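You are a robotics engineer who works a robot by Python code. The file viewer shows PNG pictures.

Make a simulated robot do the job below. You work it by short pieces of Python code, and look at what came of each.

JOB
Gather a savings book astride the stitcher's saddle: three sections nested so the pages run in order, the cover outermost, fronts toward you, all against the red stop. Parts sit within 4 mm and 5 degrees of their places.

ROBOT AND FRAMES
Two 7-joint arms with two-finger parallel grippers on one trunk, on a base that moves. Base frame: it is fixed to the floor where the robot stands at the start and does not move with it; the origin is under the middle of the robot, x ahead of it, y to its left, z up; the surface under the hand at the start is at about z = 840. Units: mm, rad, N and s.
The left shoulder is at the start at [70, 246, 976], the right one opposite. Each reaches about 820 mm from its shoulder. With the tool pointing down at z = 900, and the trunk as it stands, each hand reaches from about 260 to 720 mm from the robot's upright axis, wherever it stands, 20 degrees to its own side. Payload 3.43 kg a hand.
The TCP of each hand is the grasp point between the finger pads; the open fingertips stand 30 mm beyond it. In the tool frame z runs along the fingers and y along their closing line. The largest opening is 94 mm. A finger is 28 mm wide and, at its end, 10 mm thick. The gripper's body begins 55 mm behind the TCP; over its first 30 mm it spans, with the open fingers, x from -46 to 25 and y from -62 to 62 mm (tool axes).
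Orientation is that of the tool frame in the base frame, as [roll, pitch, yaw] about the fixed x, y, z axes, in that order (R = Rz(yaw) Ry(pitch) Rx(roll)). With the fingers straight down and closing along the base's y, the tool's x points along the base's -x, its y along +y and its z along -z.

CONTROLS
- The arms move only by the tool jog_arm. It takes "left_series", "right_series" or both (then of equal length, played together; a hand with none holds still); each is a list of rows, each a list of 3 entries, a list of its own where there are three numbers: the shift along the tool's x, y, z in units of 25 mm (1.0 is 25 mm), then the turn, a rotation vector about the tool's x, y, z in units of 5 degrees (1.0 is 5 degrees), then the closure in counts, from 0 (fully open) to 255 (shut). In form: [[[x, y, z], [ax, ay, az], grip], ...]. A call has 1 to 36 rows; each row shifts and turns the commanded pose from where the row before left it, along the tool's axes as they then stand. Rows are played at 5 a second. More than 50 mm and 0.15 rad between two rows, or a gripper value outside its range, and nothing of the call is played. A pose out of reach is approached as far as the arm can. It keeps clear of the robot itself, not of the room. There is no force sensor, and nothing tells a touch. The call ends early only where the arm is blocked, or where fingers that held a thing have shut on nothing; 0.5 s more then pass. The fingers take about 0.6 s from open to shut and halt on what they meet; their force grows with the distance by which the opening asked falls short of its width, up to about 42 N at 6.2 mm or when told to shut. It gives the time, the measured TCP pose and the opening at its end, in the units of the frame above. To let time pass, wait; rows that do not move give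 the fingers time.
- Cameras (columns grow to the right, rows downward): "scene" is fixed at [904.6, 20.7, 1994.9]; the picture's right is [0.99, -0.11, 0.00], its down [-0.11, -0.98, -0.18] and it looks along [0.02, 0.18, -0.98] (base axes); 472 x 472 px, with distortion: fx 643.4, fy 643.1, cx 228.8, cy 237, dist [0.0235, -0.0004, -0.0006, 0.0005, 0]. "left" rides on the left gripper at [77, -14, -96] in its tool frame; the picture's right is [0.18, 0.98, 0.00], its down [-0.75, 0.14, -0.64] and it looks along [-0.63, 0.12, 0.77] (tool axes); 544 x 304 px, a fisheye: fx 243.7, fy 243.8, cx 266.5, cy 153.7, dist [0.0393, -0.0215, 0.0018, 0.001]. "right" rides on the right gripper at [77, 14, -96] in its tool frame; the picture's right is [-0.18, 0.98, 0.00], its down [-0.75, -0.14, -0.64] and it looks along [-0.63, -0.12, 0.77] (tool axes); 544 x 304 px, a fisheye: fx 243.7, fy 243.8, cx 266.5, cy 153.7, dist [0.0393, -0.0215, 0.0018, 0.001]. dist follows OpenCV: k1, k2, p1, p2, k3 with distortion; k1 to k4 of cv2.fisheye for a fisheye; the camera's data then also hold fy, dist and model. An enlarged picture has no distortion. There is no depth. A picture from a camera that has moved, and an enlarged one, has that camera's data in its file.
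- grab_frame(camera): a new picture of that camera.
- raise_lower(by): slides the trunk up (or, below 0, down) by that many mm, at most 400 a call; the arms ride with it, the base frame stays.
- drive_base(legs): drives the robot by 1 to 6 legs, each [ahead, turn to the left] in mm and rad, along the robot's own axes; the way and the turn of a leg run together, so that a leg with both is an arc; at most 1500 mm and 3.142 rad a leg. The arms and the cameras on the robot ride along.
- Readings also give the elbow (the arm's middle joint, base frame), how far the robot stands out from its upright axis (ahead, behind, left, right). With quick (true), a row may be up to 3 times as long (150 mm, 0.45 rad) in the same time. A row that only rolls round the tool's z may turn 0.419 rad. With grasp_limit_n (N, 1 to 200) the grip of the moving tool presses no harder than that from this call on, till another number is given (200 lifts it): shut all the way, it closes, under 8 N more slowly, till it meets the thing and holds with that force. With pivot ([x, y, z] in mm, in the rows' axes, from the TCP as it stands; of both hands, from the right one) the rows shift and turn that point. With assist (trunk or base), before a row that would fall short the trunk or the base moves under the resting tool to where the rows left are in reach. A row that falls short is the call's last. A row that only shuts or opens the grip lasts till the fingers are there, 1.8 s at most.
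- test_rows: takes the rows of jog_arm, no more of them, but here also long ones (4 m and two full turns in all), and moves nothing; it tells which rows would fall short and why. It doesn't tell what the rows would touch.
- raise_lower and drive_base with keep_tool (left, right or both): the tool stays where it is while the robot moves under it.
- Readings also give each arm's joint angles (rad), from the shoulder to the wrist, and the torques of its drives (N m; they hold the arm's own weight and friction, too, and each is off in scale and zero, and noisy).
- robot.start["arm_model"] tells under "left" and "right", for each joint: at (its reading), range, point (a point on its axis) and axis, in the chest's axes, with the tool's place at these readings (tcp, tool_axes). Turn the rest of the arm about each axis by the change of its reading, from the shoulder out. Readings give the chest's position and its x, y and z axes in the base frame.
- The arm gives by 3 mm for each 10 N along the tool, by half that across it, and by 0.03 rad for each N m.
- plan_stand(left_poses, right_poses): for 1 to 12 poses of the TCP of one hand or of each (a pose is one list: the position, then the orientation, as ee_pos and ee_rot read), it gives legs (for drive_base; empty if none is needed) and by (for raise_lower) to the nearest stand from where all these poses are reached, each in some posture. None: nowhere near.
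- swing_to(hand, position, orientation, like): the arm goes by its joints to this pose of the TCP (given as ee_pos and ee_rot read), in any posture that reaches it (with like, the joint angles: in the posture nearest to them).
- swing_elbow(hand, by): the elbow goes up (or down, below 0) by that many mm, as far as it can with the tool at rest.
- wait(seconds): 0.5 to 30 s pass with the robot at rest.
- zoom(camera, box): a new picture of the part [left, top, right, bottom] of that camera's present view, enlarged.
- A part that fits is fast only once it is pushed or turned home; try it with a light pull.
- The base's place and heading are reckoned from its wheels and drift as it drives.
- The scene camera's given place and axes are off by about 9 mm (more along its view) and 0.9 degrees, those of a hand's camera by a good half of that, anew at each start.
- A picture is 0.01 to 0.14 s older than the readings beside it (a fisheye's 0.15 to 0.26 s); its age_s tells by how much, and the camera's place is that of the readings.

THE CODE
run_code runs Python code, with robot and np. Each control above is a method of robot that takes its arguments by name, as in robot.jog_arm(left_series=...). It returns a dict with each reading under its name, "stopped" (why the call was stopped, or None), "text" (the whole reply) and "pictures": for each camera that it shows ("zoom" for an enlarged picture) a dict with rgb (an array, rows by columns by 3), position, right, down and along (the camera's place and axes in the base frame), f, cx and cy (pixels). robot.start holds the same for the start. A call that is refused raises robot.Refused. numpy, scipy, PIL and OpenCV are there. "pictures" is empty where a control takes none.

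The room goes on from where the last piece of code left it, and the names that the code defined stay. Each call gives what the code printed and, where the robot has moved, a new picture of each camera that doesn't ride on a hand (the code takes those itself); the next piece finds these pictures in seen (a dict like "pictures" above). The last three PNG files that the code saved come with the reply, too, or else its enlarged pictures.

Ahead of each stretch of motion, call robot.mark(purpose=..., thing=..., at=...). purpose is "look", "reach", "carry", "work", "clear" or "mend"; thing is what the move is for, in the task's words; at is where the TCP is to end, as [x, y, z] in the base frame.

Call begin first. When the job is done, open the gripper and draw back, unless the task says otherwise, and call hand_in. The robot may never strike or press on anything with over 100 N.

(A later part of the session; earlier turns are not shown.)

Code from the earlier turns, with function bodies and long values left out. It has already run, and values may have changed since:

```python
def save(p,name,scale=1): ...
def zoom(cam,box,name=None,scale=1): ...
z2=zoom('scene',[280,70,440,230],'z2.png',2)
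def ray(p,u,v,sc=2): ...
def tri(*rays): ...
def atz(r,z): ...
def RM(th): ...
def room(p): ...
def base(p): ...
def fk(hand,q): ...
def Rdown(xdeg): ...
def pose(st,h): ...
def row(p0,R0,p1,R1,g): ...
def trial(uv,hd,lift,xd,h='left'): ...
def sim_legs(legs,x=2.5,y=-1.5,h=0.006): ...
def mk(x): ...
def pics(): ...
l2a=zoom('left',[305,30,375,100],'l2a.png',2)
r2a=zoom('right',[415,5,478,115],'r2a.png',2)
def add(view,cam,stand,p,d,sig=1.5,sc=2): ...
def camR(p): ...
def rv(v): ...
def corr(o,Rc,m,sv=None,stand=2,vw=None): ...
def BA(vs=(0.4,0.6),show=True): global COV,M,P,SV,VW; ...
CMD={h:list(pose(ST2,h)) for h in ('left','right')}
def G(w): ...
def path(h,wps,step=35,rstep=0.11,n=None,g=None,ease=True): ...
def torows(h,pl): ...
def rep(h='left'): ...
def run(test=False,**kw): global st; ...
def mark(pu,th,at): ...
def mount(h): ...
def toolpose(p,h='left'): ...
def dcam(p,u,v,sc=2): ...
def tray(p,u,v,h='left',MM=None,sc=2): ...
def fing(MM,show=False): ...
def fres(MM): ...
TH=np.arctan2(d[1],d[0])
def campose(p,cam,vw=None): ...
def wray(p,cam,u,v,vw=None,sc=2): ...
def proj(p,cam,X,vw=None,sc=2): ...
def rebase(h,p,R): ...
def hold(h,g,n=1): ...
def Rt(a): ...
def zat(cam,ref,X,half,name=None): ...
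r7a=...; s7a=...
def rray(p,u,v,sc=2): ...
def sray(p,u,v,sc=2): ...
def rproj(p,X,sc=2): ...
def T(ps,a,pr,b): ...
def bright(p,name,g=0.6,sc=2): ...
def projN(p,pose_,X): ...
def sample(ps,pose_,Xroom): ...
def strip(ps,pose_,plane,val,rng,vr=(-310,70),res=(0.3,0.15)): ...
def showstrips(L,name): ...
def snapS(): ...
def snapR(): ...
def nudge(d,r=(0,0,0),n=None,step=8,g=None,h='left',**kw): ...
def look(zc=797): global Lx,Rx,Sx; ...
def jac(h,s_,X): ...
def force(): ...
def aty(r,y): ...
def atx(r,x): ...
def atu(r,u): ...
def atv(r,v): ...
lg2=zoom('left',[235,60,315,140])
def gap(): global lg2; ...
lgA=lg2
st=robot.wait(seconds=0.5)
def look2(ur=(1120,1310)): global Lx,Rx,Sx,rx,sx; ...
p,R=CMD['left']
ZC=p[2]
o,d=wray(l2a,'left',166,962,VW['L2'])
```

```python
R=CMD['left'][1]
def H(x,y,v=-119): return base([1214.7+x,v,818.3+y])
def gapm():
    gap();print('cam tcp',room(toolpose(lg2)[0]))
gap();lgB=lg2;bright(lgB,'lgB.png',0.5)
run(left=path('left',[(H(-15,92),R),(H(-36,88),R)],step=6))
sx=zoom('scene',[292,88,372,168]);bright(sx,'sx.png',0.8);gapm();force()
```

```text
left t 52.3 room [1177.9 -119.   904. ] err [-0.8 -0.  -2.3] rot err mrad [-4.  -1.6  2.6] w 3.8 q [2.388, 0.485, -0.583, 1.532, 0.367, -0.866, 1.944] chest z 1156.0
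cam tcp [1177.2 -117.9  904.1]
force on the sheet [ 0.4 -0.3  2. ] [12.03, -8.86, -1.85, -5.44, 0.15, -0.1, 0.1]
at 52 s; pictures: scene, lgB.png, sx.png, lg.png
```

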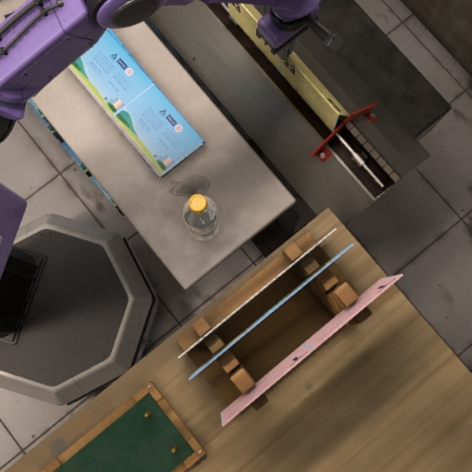

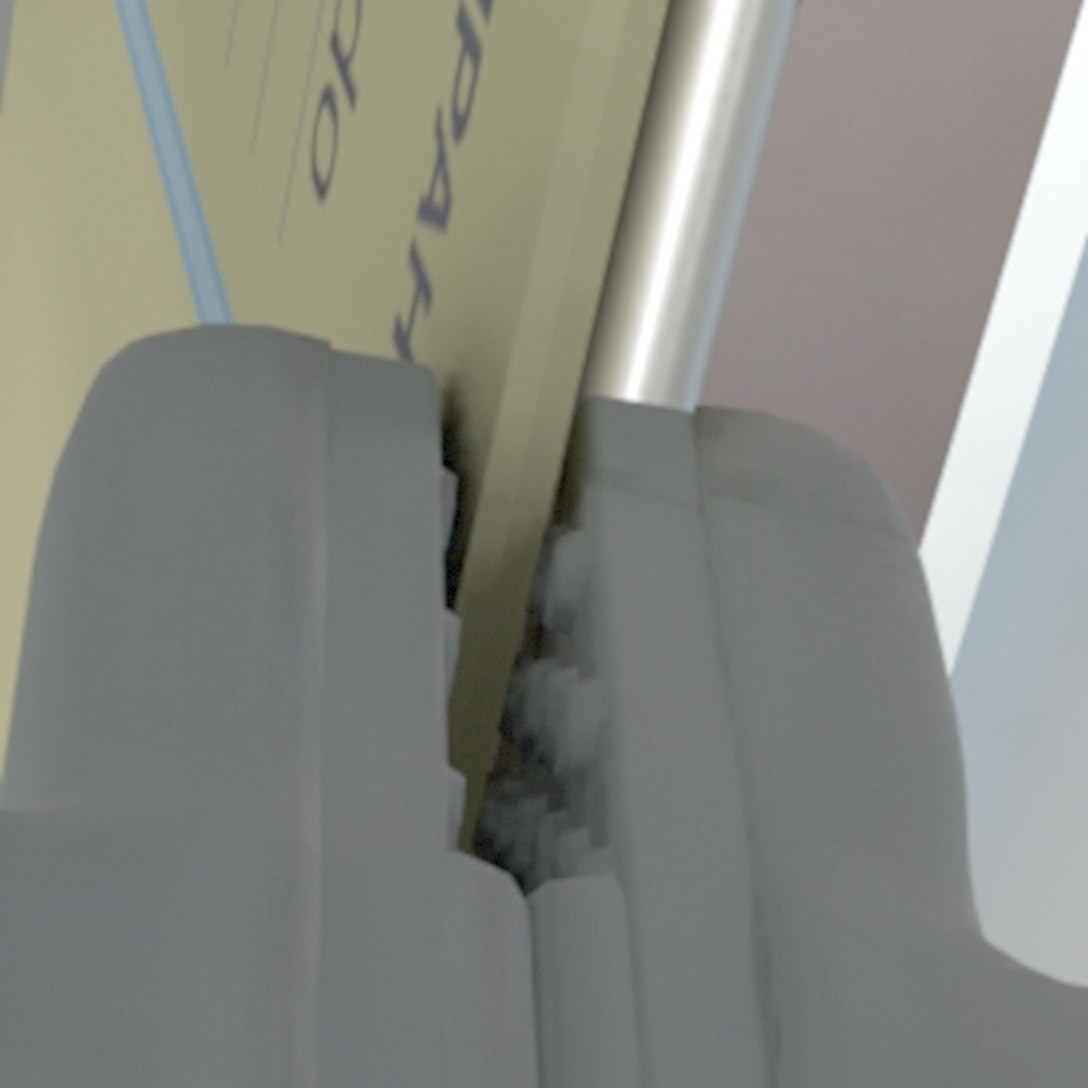

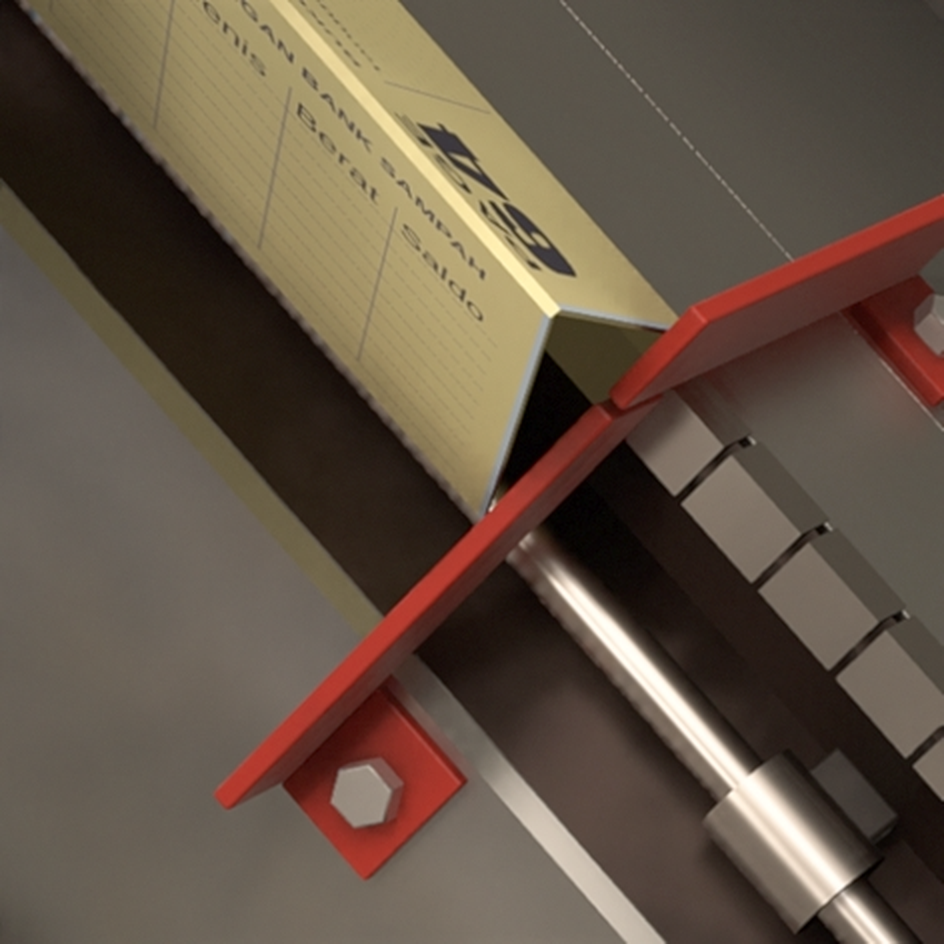

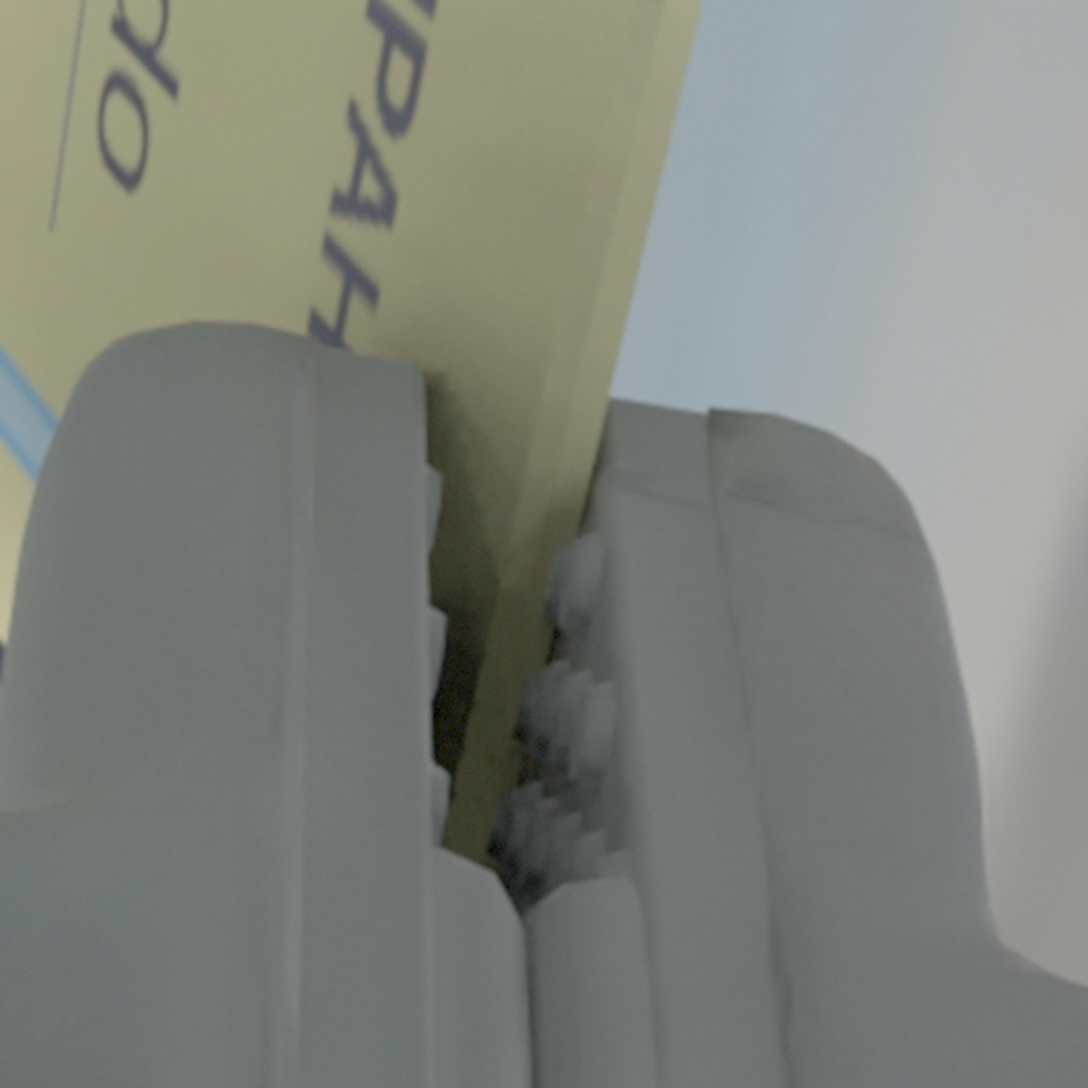

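```python
print('edge',room(atz(sray(sx,481,523),772)),'hinge',room(atz(sray(sx,556,313),884.5)),atv(sray(sx,556,313),-276.8),'back edge',room(atz(sray(sx,600,243),786)))
o0=aty(tray(lgA,433,222),-1.15);print('closed',o0,'hinge',aty(tray(lgA,621,0),0.05))
for nm,p,a,hg in (('B',lgB,317,396,(628,0)),('now',lg2,131,190,(663,0))):
    o=atx(tray(p,*a),o0[0]);r=tray(p,*hg)
    zs=np.linspace(10,30,201);Hs=np.array([atz(r,z) for z in zs]);dist=np.hypot(Hs[:,1]-o[1],Hs[:,2]-o[2])
    k=np.argmin(abs(dist-np.hypot(o0[2]-18,1.1)));print(nm,o,'hinge',Hs[k],np.degrees(np.arctan2(Hs[k,1]-o[1],o[2]-Hs[k,2])))
```

```text
edge [1183.1 -276.9  772. ] hinge [1175.6 -276.7  884.5] [1175.3 -276.8  885.2] back edge [1224.9 -255.   786. ]
closed [ 9.2 -1.2 46.1] hinge [28.3  0.1 18.3]
Traceback (most recent call last):
  File "code53", line 4, in <module>
    for nm,p,a,hg in (('B',lgB,317,396,(628,0)),('now',lg2,131,190,(663,0))):
        ^^^^^^^^^
ValueError: too many values to unpack (expected 4)
at 52 s; pictures: none, as the robot has not moved
```

```python
def slip(p,a,hg):
    o=atx(tray(p,*a),o0[0]);r=tray(p,*hg)
    zs=np.linspace(10,30,201);Hs=np.array([atz(r,z) for z in zs]);dist=np.hypot(Hs[:,1]-o[1],Hs[:,2]-o[2])
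    k=np.argmin(abs(dist-np.hypot(o0[2]-18.3,1.1)));print(o,'hinge',Hs[k],np.degrees(np.arctan2(Hs[k,1]-o[1],o[2]-Hs[k,2])))
slip(lgB,(317,396),(628,0));slip(lg2,(131,190),(663,0))
```

```text
[ 9.2 -5.1 31.3] hinge [31.3 -0.8 10. ] 11.193709596992663
[  9.2 -11.7  44.4] hinge [27.9  1.3 19.7] 27.768649247130263
at 52 s; pictures: none, as the robot has not moved
```

```python
run(left=path('left',[(H(-51,81),R),(H(-63,70),R)],step=6))
sx=zoom('scene',[282,98,362,178]);bright(sx,'sx.png',0.8);gapm();force()
```

```text
left t 54.3 room [1150.9 -117.3  887.1] err [-0.8  1.7 -1.2] rot err mrad [-2.  -1.6  0.6] w 4.4 q [2.4, 0.461, -0.578, 1.648, 0.351, -0.756, 1.908] chest z 1156.0
cam tcp [1151.4 -117.7  886.5]
force on the sheet [-0.2 -0.5  3.2] [11.46, -8.78, -1.9, -5.28, 0.15, -0.04, 0.07]
at 54 s; pictures: scene, sx.png, lg.png
```

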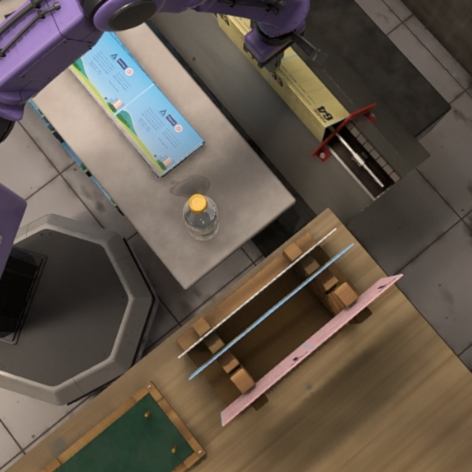

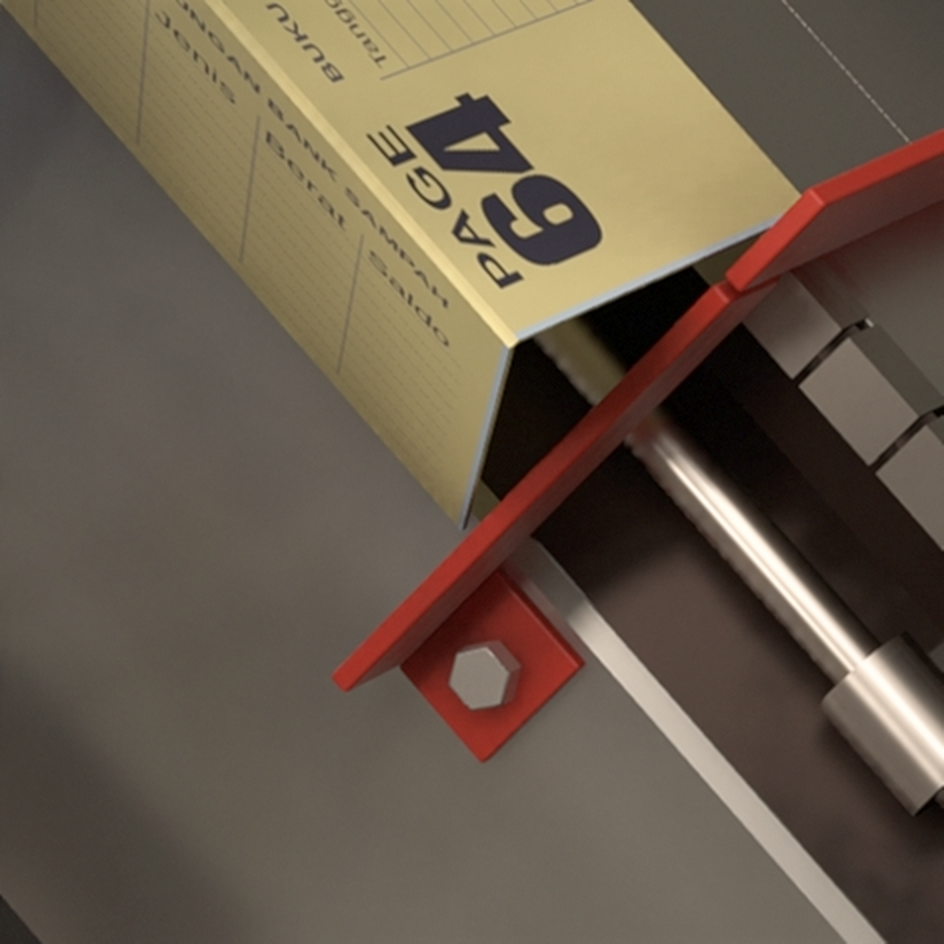

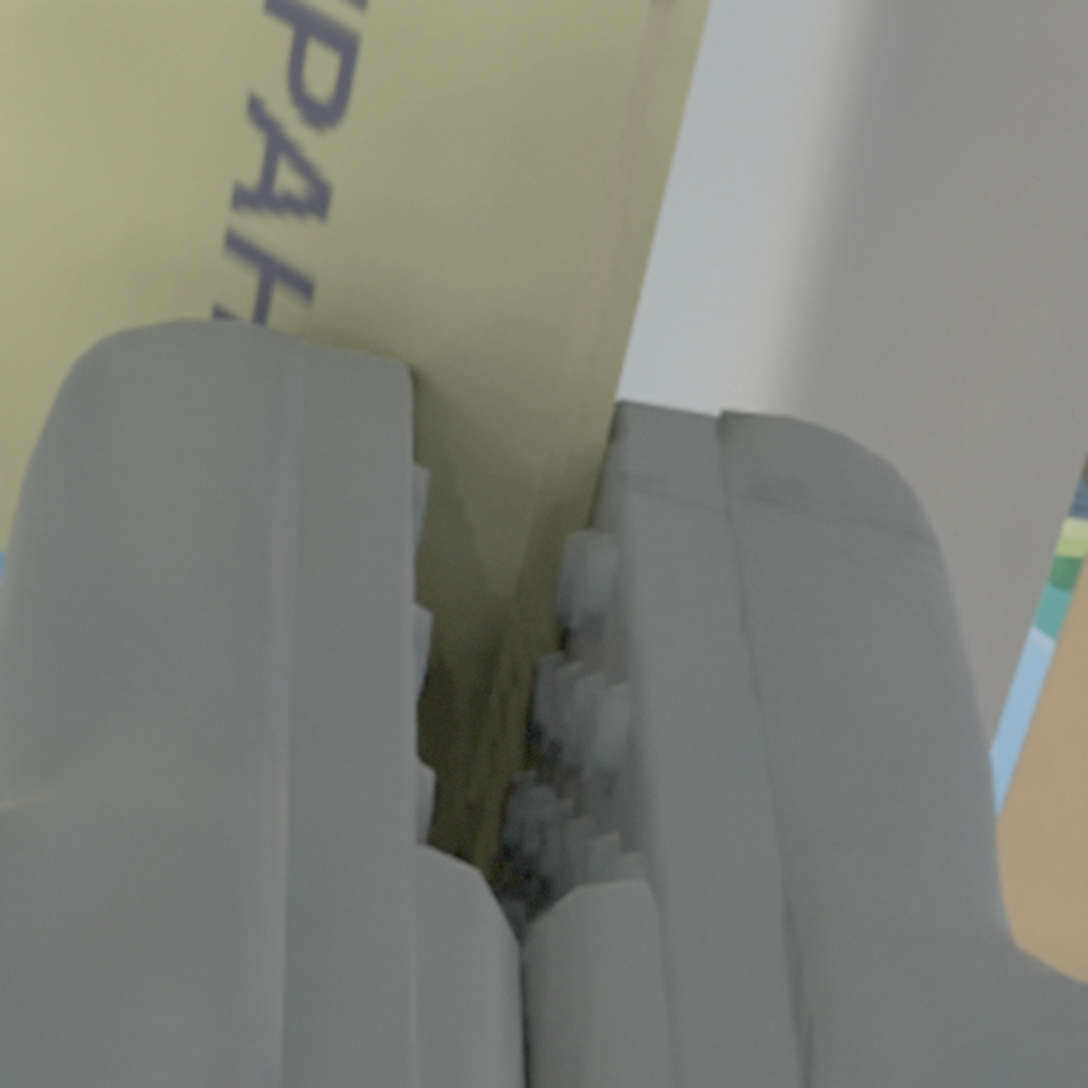

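```python
print('edge',room(atz(sray(sx,463,529),753.5)),'hinge',room(atz(sray(sx,514,345),866)),'back edge',room(atz(sray(sx,700,78),789)),'plate edge',room(atz(sray(sx,575,622),744.8)))
print(aty(tray(lg2,710,0),2.5),aty(tray(lg2,710,0),2.7),atz(tray(lg2,304,337),24),atz(tray(lg2,722,411),24))
```

```text
edge [1157.7 -276.   753.5] hinge [1147.7 -276.2  866. ] back edge [1226.9 -247.6  789. ] plate edge [1164.4 -299.   744.8]
[28.4  2.5 19.1] [27.9  2.7 20.4] [14.6 -6.3 24. ] [14.5  6.5 24. ]
at 54 s; pictures: none, as the robot has not moved
```

```python
run(left=path('left',[(H(-63,58),R),(H(-55,54),R),(H(-38,51,-119.5),R),(H(-19,46,-120),R),(H(0,36,-120.6),R)],step=7))
sx=zoom('scene',[292,88,382,178]);bright(sx,'sx.png',0.8);gapm();force();rx=zoom('right',[436,6,484,50],'rx.png',2)
```

```text
left t 57.4 room [1213.9 -119.5  854.3] err [-0.8  1.1  0. ] rot err mrad [-4.  -0.6  2.6] w 0.9 q [2.164, 0.604, -0.466, 1.281, 0.367, -0.901, 1.958] chest z 1155.2
cam tcp [1214.6 -120.4  853.2]
force on the sheet [-0.5 -0.5  3.6] [12.25, -7.4, -1.61, -5.51, 0.06, 0.13, -0.01]
at 58 s; pictures: scene, sx.png, lg.png, rx.png
```

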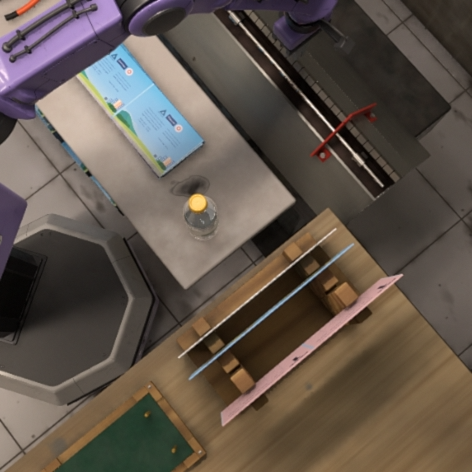

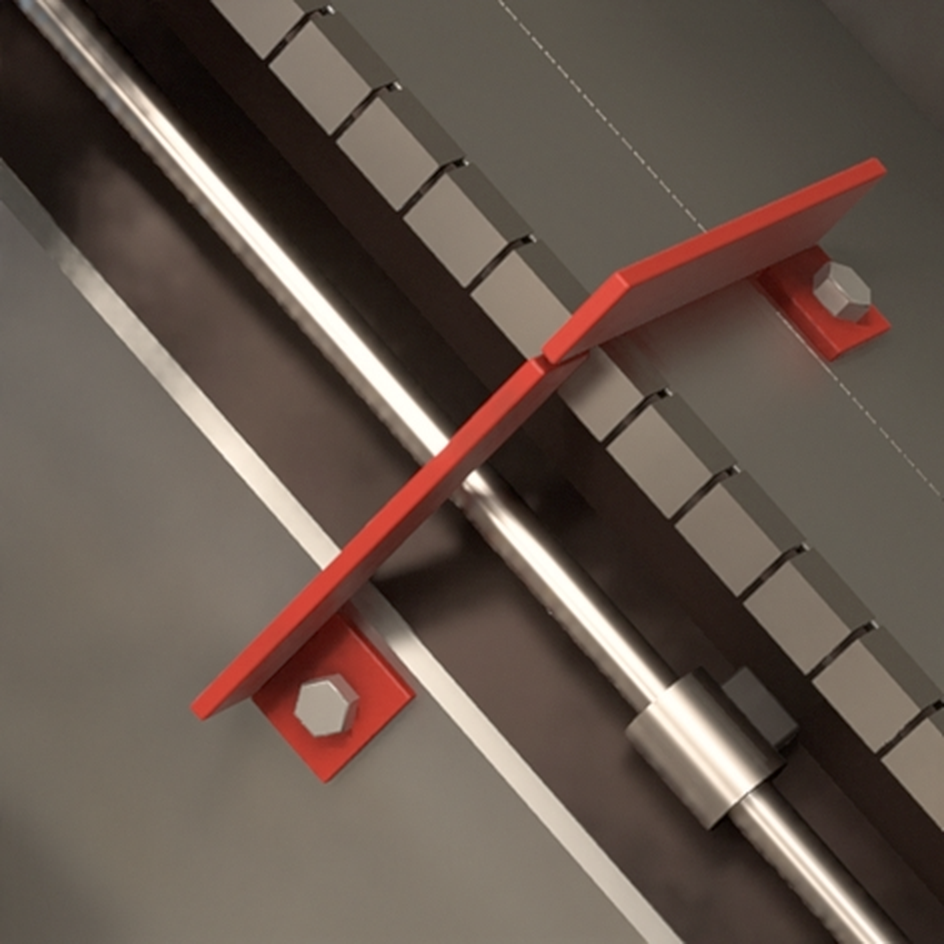

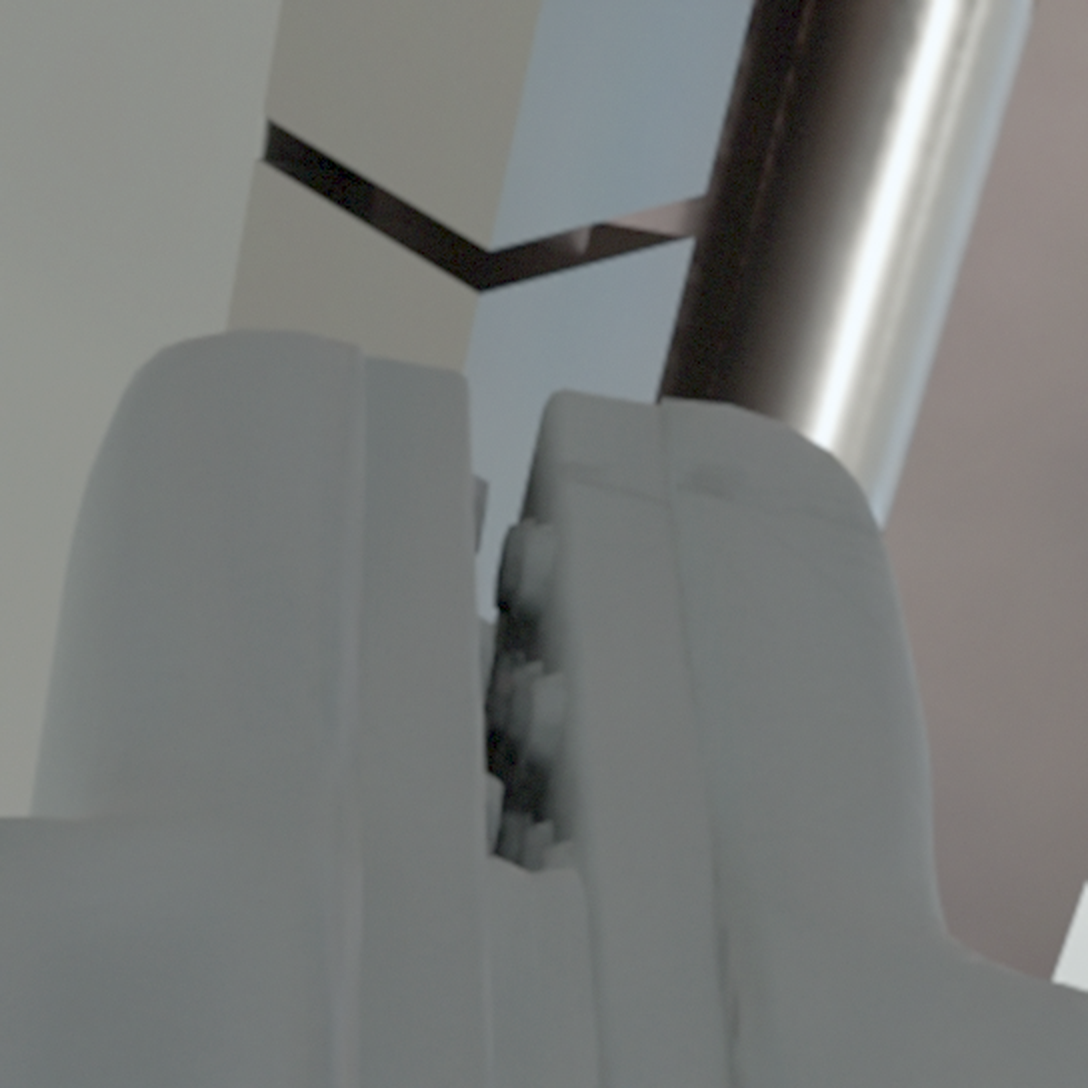

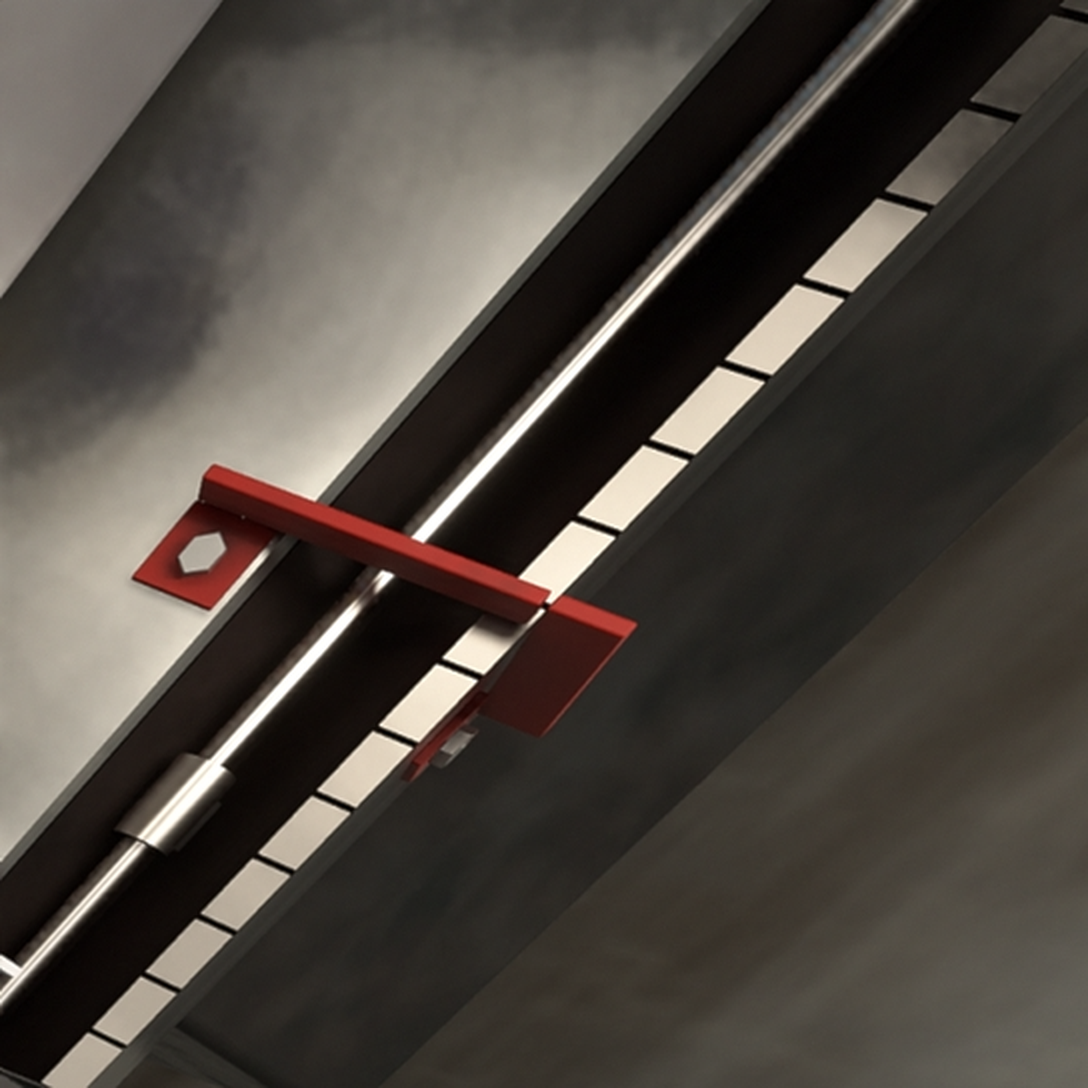

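```python
print(st['text'][:300])
l10,r10=pics();bright(l10,'l.png',0.7)
s10=robot.grab_frame(camera='scene')['pictures']['scene'];bright(s10,'s.png',0.7)
l10a=zoom('left',[300,0,480,220]);bright(l10a,'l10a.png',0.7)
```

```text
time: 57.4
left_ee_pos: [1072.1, 581.7, 854.3]
left_ee_rot: [-3.141, -0.001, -0.976]
left_width: 0.9
left_joint angles: [2.164, 0.604, -0.466, 1.281, 0.367, -0.901, 1.958]
left_joint torques: [12.25, -7.4, -1.61, -5.51, 0.06, 0.13, -0.01]
left_elbow: [841.6, 476.2, 1261.8]
right_ee_pos: [825.3, -127
at 58 s; pictures: l.png, s.png, l10a.png
```

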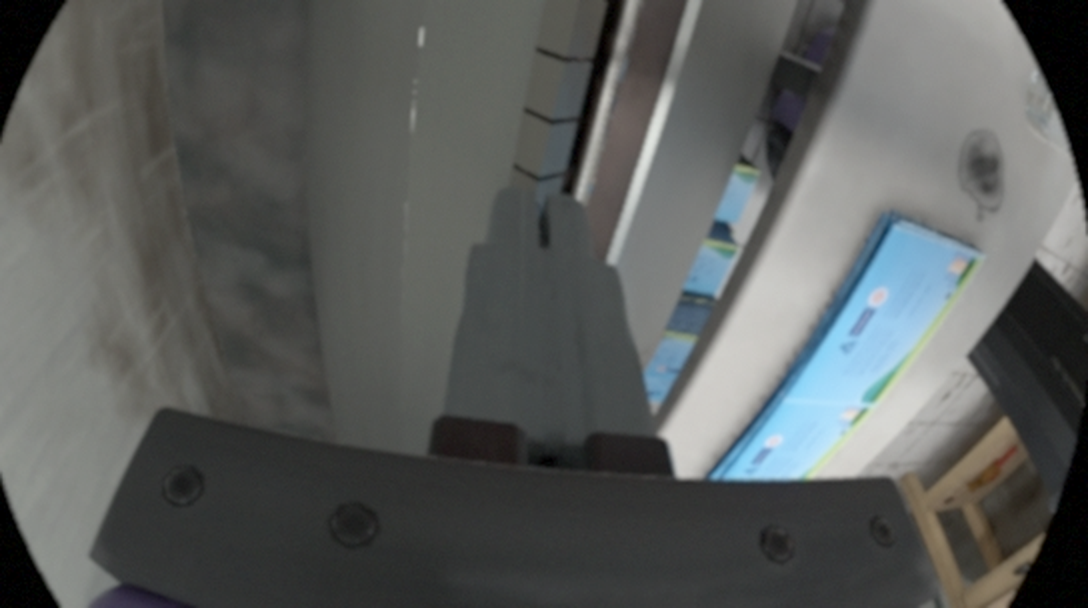

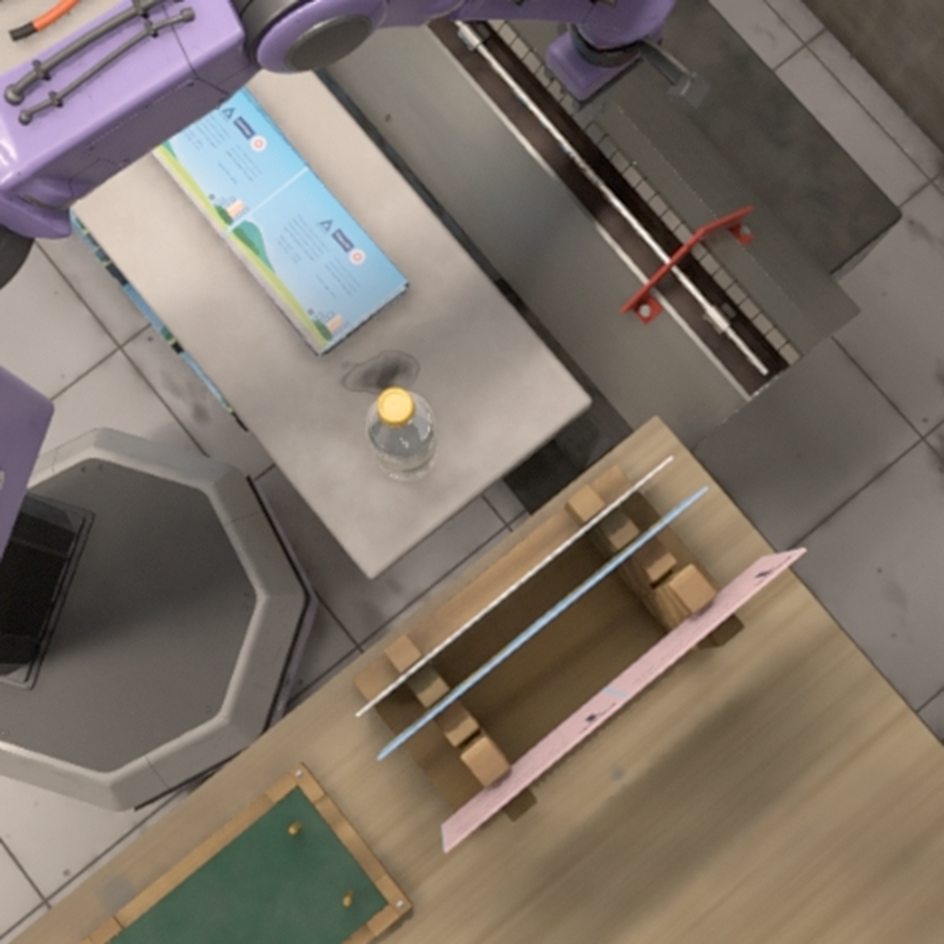

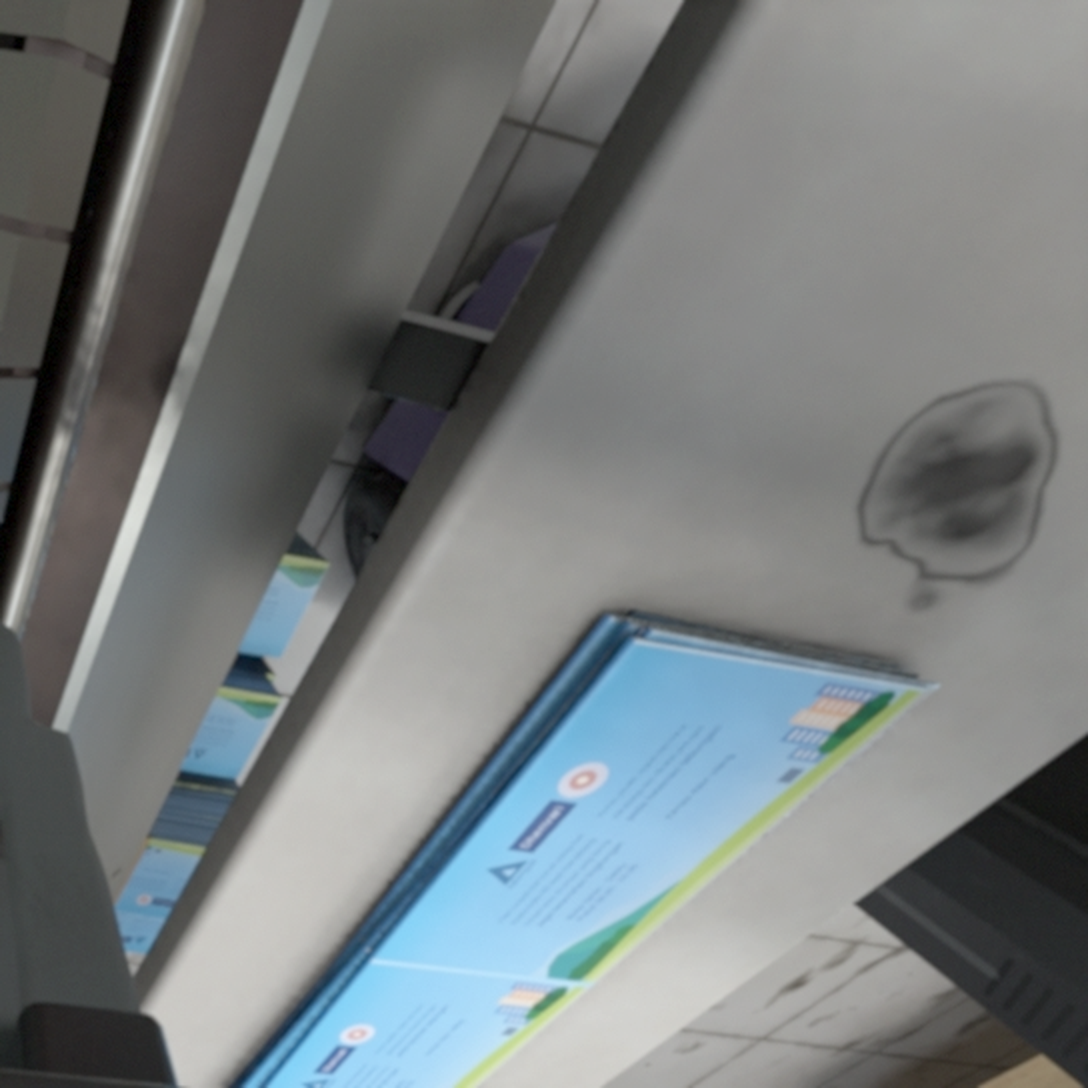

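```python
a=zoom('scene',[150,20,340,280]);bright(a,'a.png',0.45)
b=zoom('left',[10,0,230,230]);bright(b,'b.png',0.6)
c=zoom('scene',[30,100,280,340]);bright(c,'c.png',0.7)
```

```text
at 58 s; pictures: a.png, b.png, c.png
```

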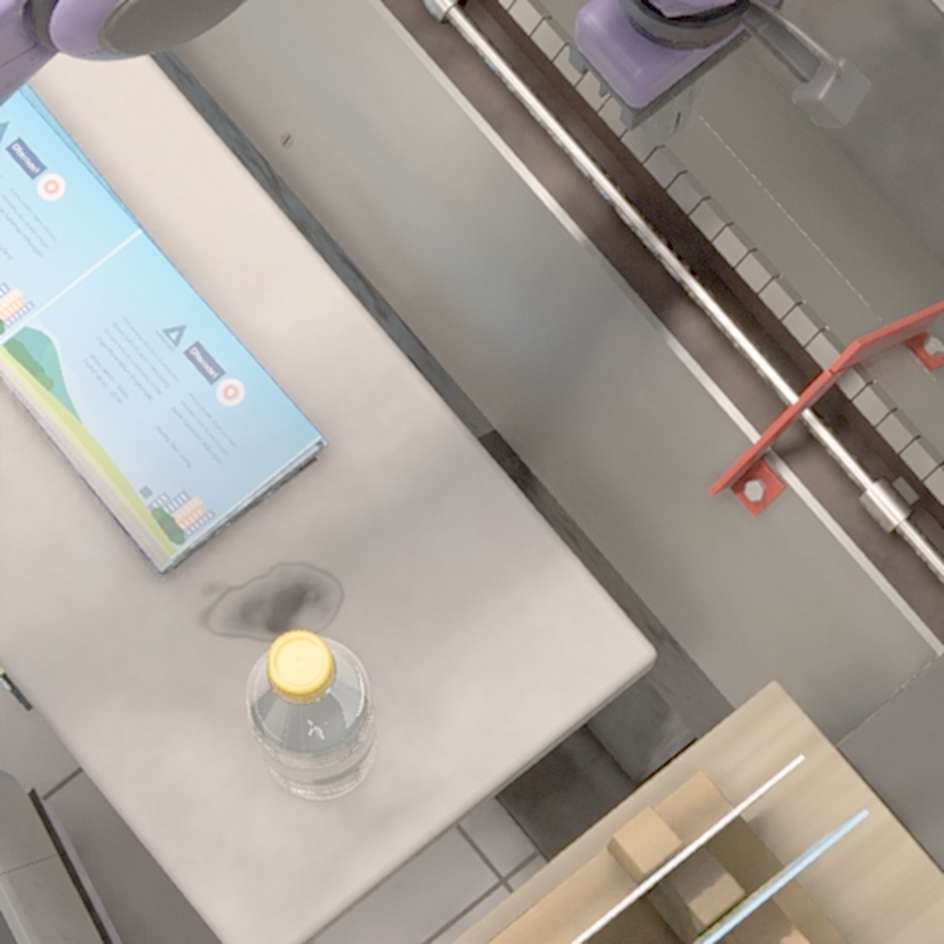

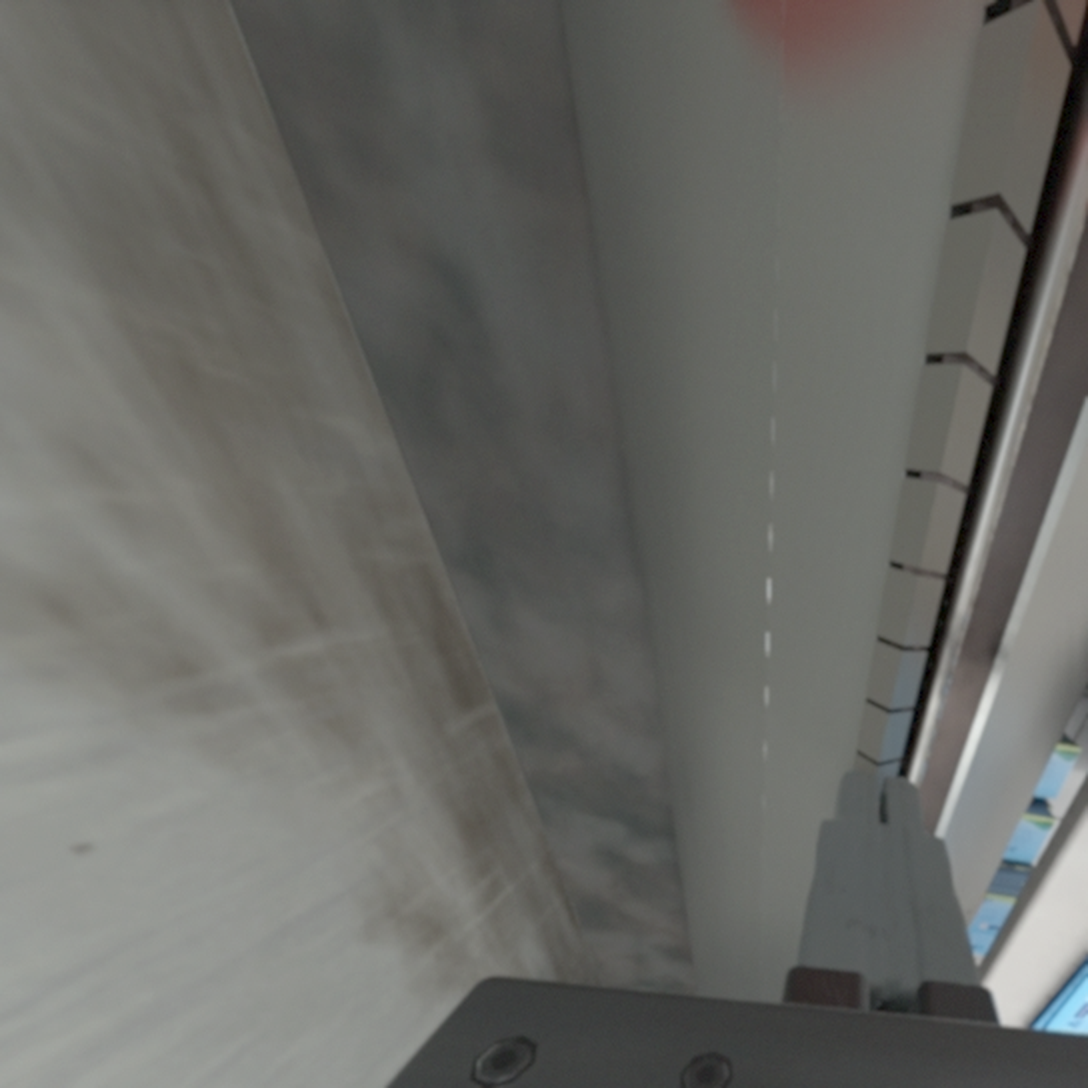

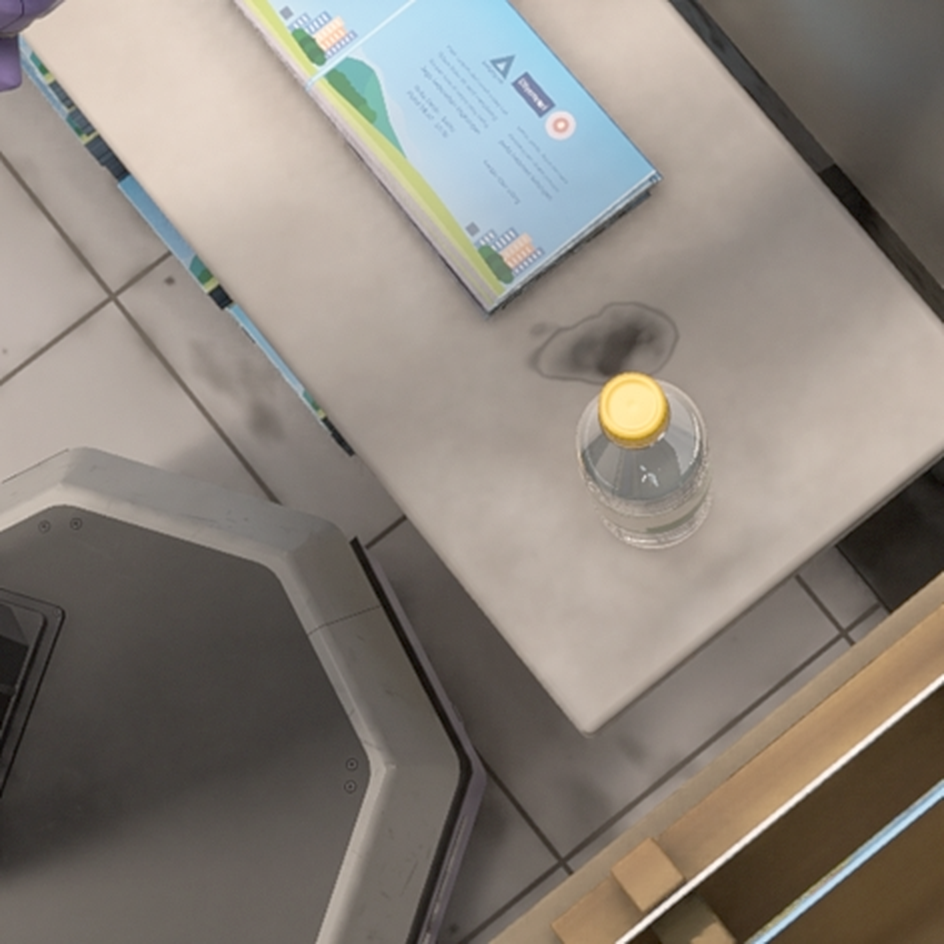

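```python
def Rroom(a): return Rdown(np.degrees(TH)+a)
CMD['right']=list(pose(st,'right'))
pl=path('left',[(base([1200,-120,900]),CMD['left'][1]),(base([1130,-150,1040]),Rt(50))],n=16,g=G(40))
pr=path('right',[(base([665,-320,1260]),Rroom(216))],n=16)
mark('look','the fallen section (page 33)',base([665,-320,1260]))
if run(left=pl,right=pr):
    l11,r11=pics()
```

```text
left t 61.6 room [1129.  -150.5 1037.3] err [-1.  -0.5 -2.7] rot err mrad [ 0.3  0.3 -1.3] w 39.9 q [2.798, 0.361, -0.545, 1.703, 0.169, -1.126, 1.604] chest z 1155.3
right t 61.6 room [ 663.9 -319.6 1259.9] err [-1.1  0.4 -0.1] rot err mrad [-2.7 -0.7  1. ] w 93.9 q [2.611, 0.22, 1.412, 1.613, 0.106, -2.011, 0.398] chest z 1155.3
at 62 s; pictures: scene, l.png, r.png
```

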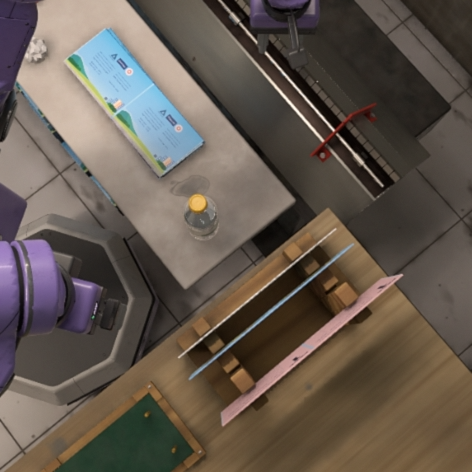

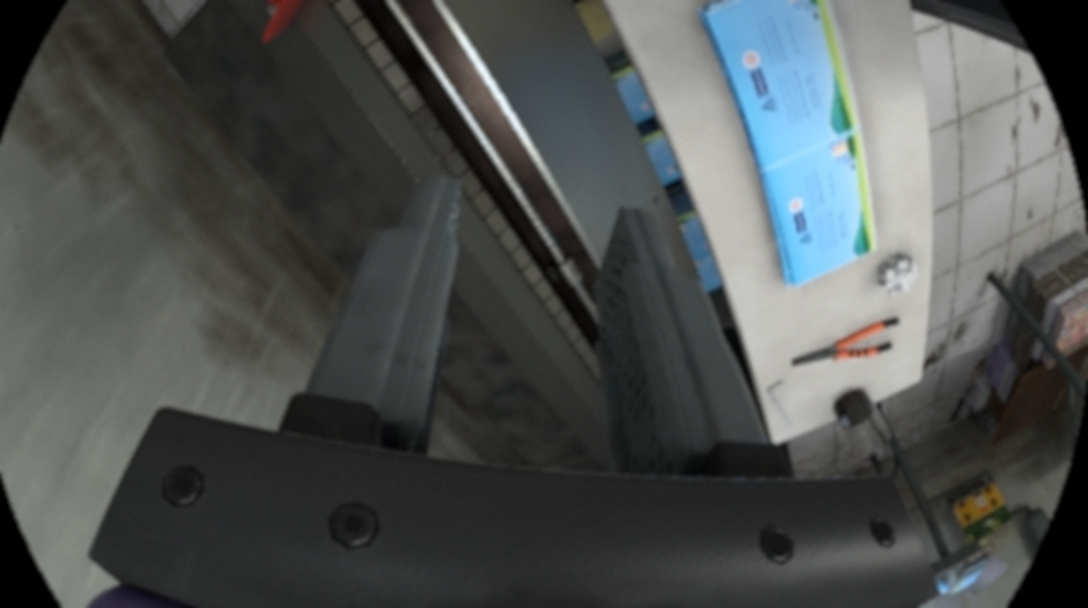

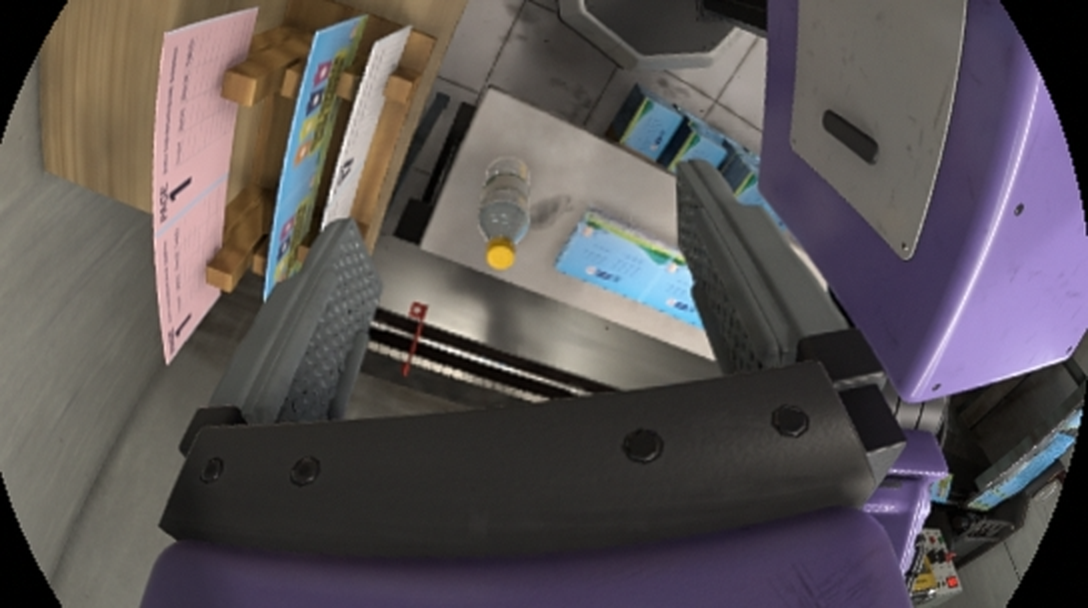

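```python
a=zoom('left',[265,0,335,55]);bright(a,'a.png',0.6)
a2=zoom('left',[235,0,335,12]);bright(a2,'a2.png',0.6)
b=zoom('right',[205,20,330,100]);bright(b,'b.png',0.6)
print(room(campose(a,'left')[0]),room(atz(wray(l11,'left',595,20),0)),room(atz(wray(r11,'right',560,120),0)))
```

```text
[1097.  -208.8 1125.3] [1026.8  -37.2    0. ] [956.9 -88.4   0. ]
at 62 s; pictures: a.png, a2.png, b.png
```

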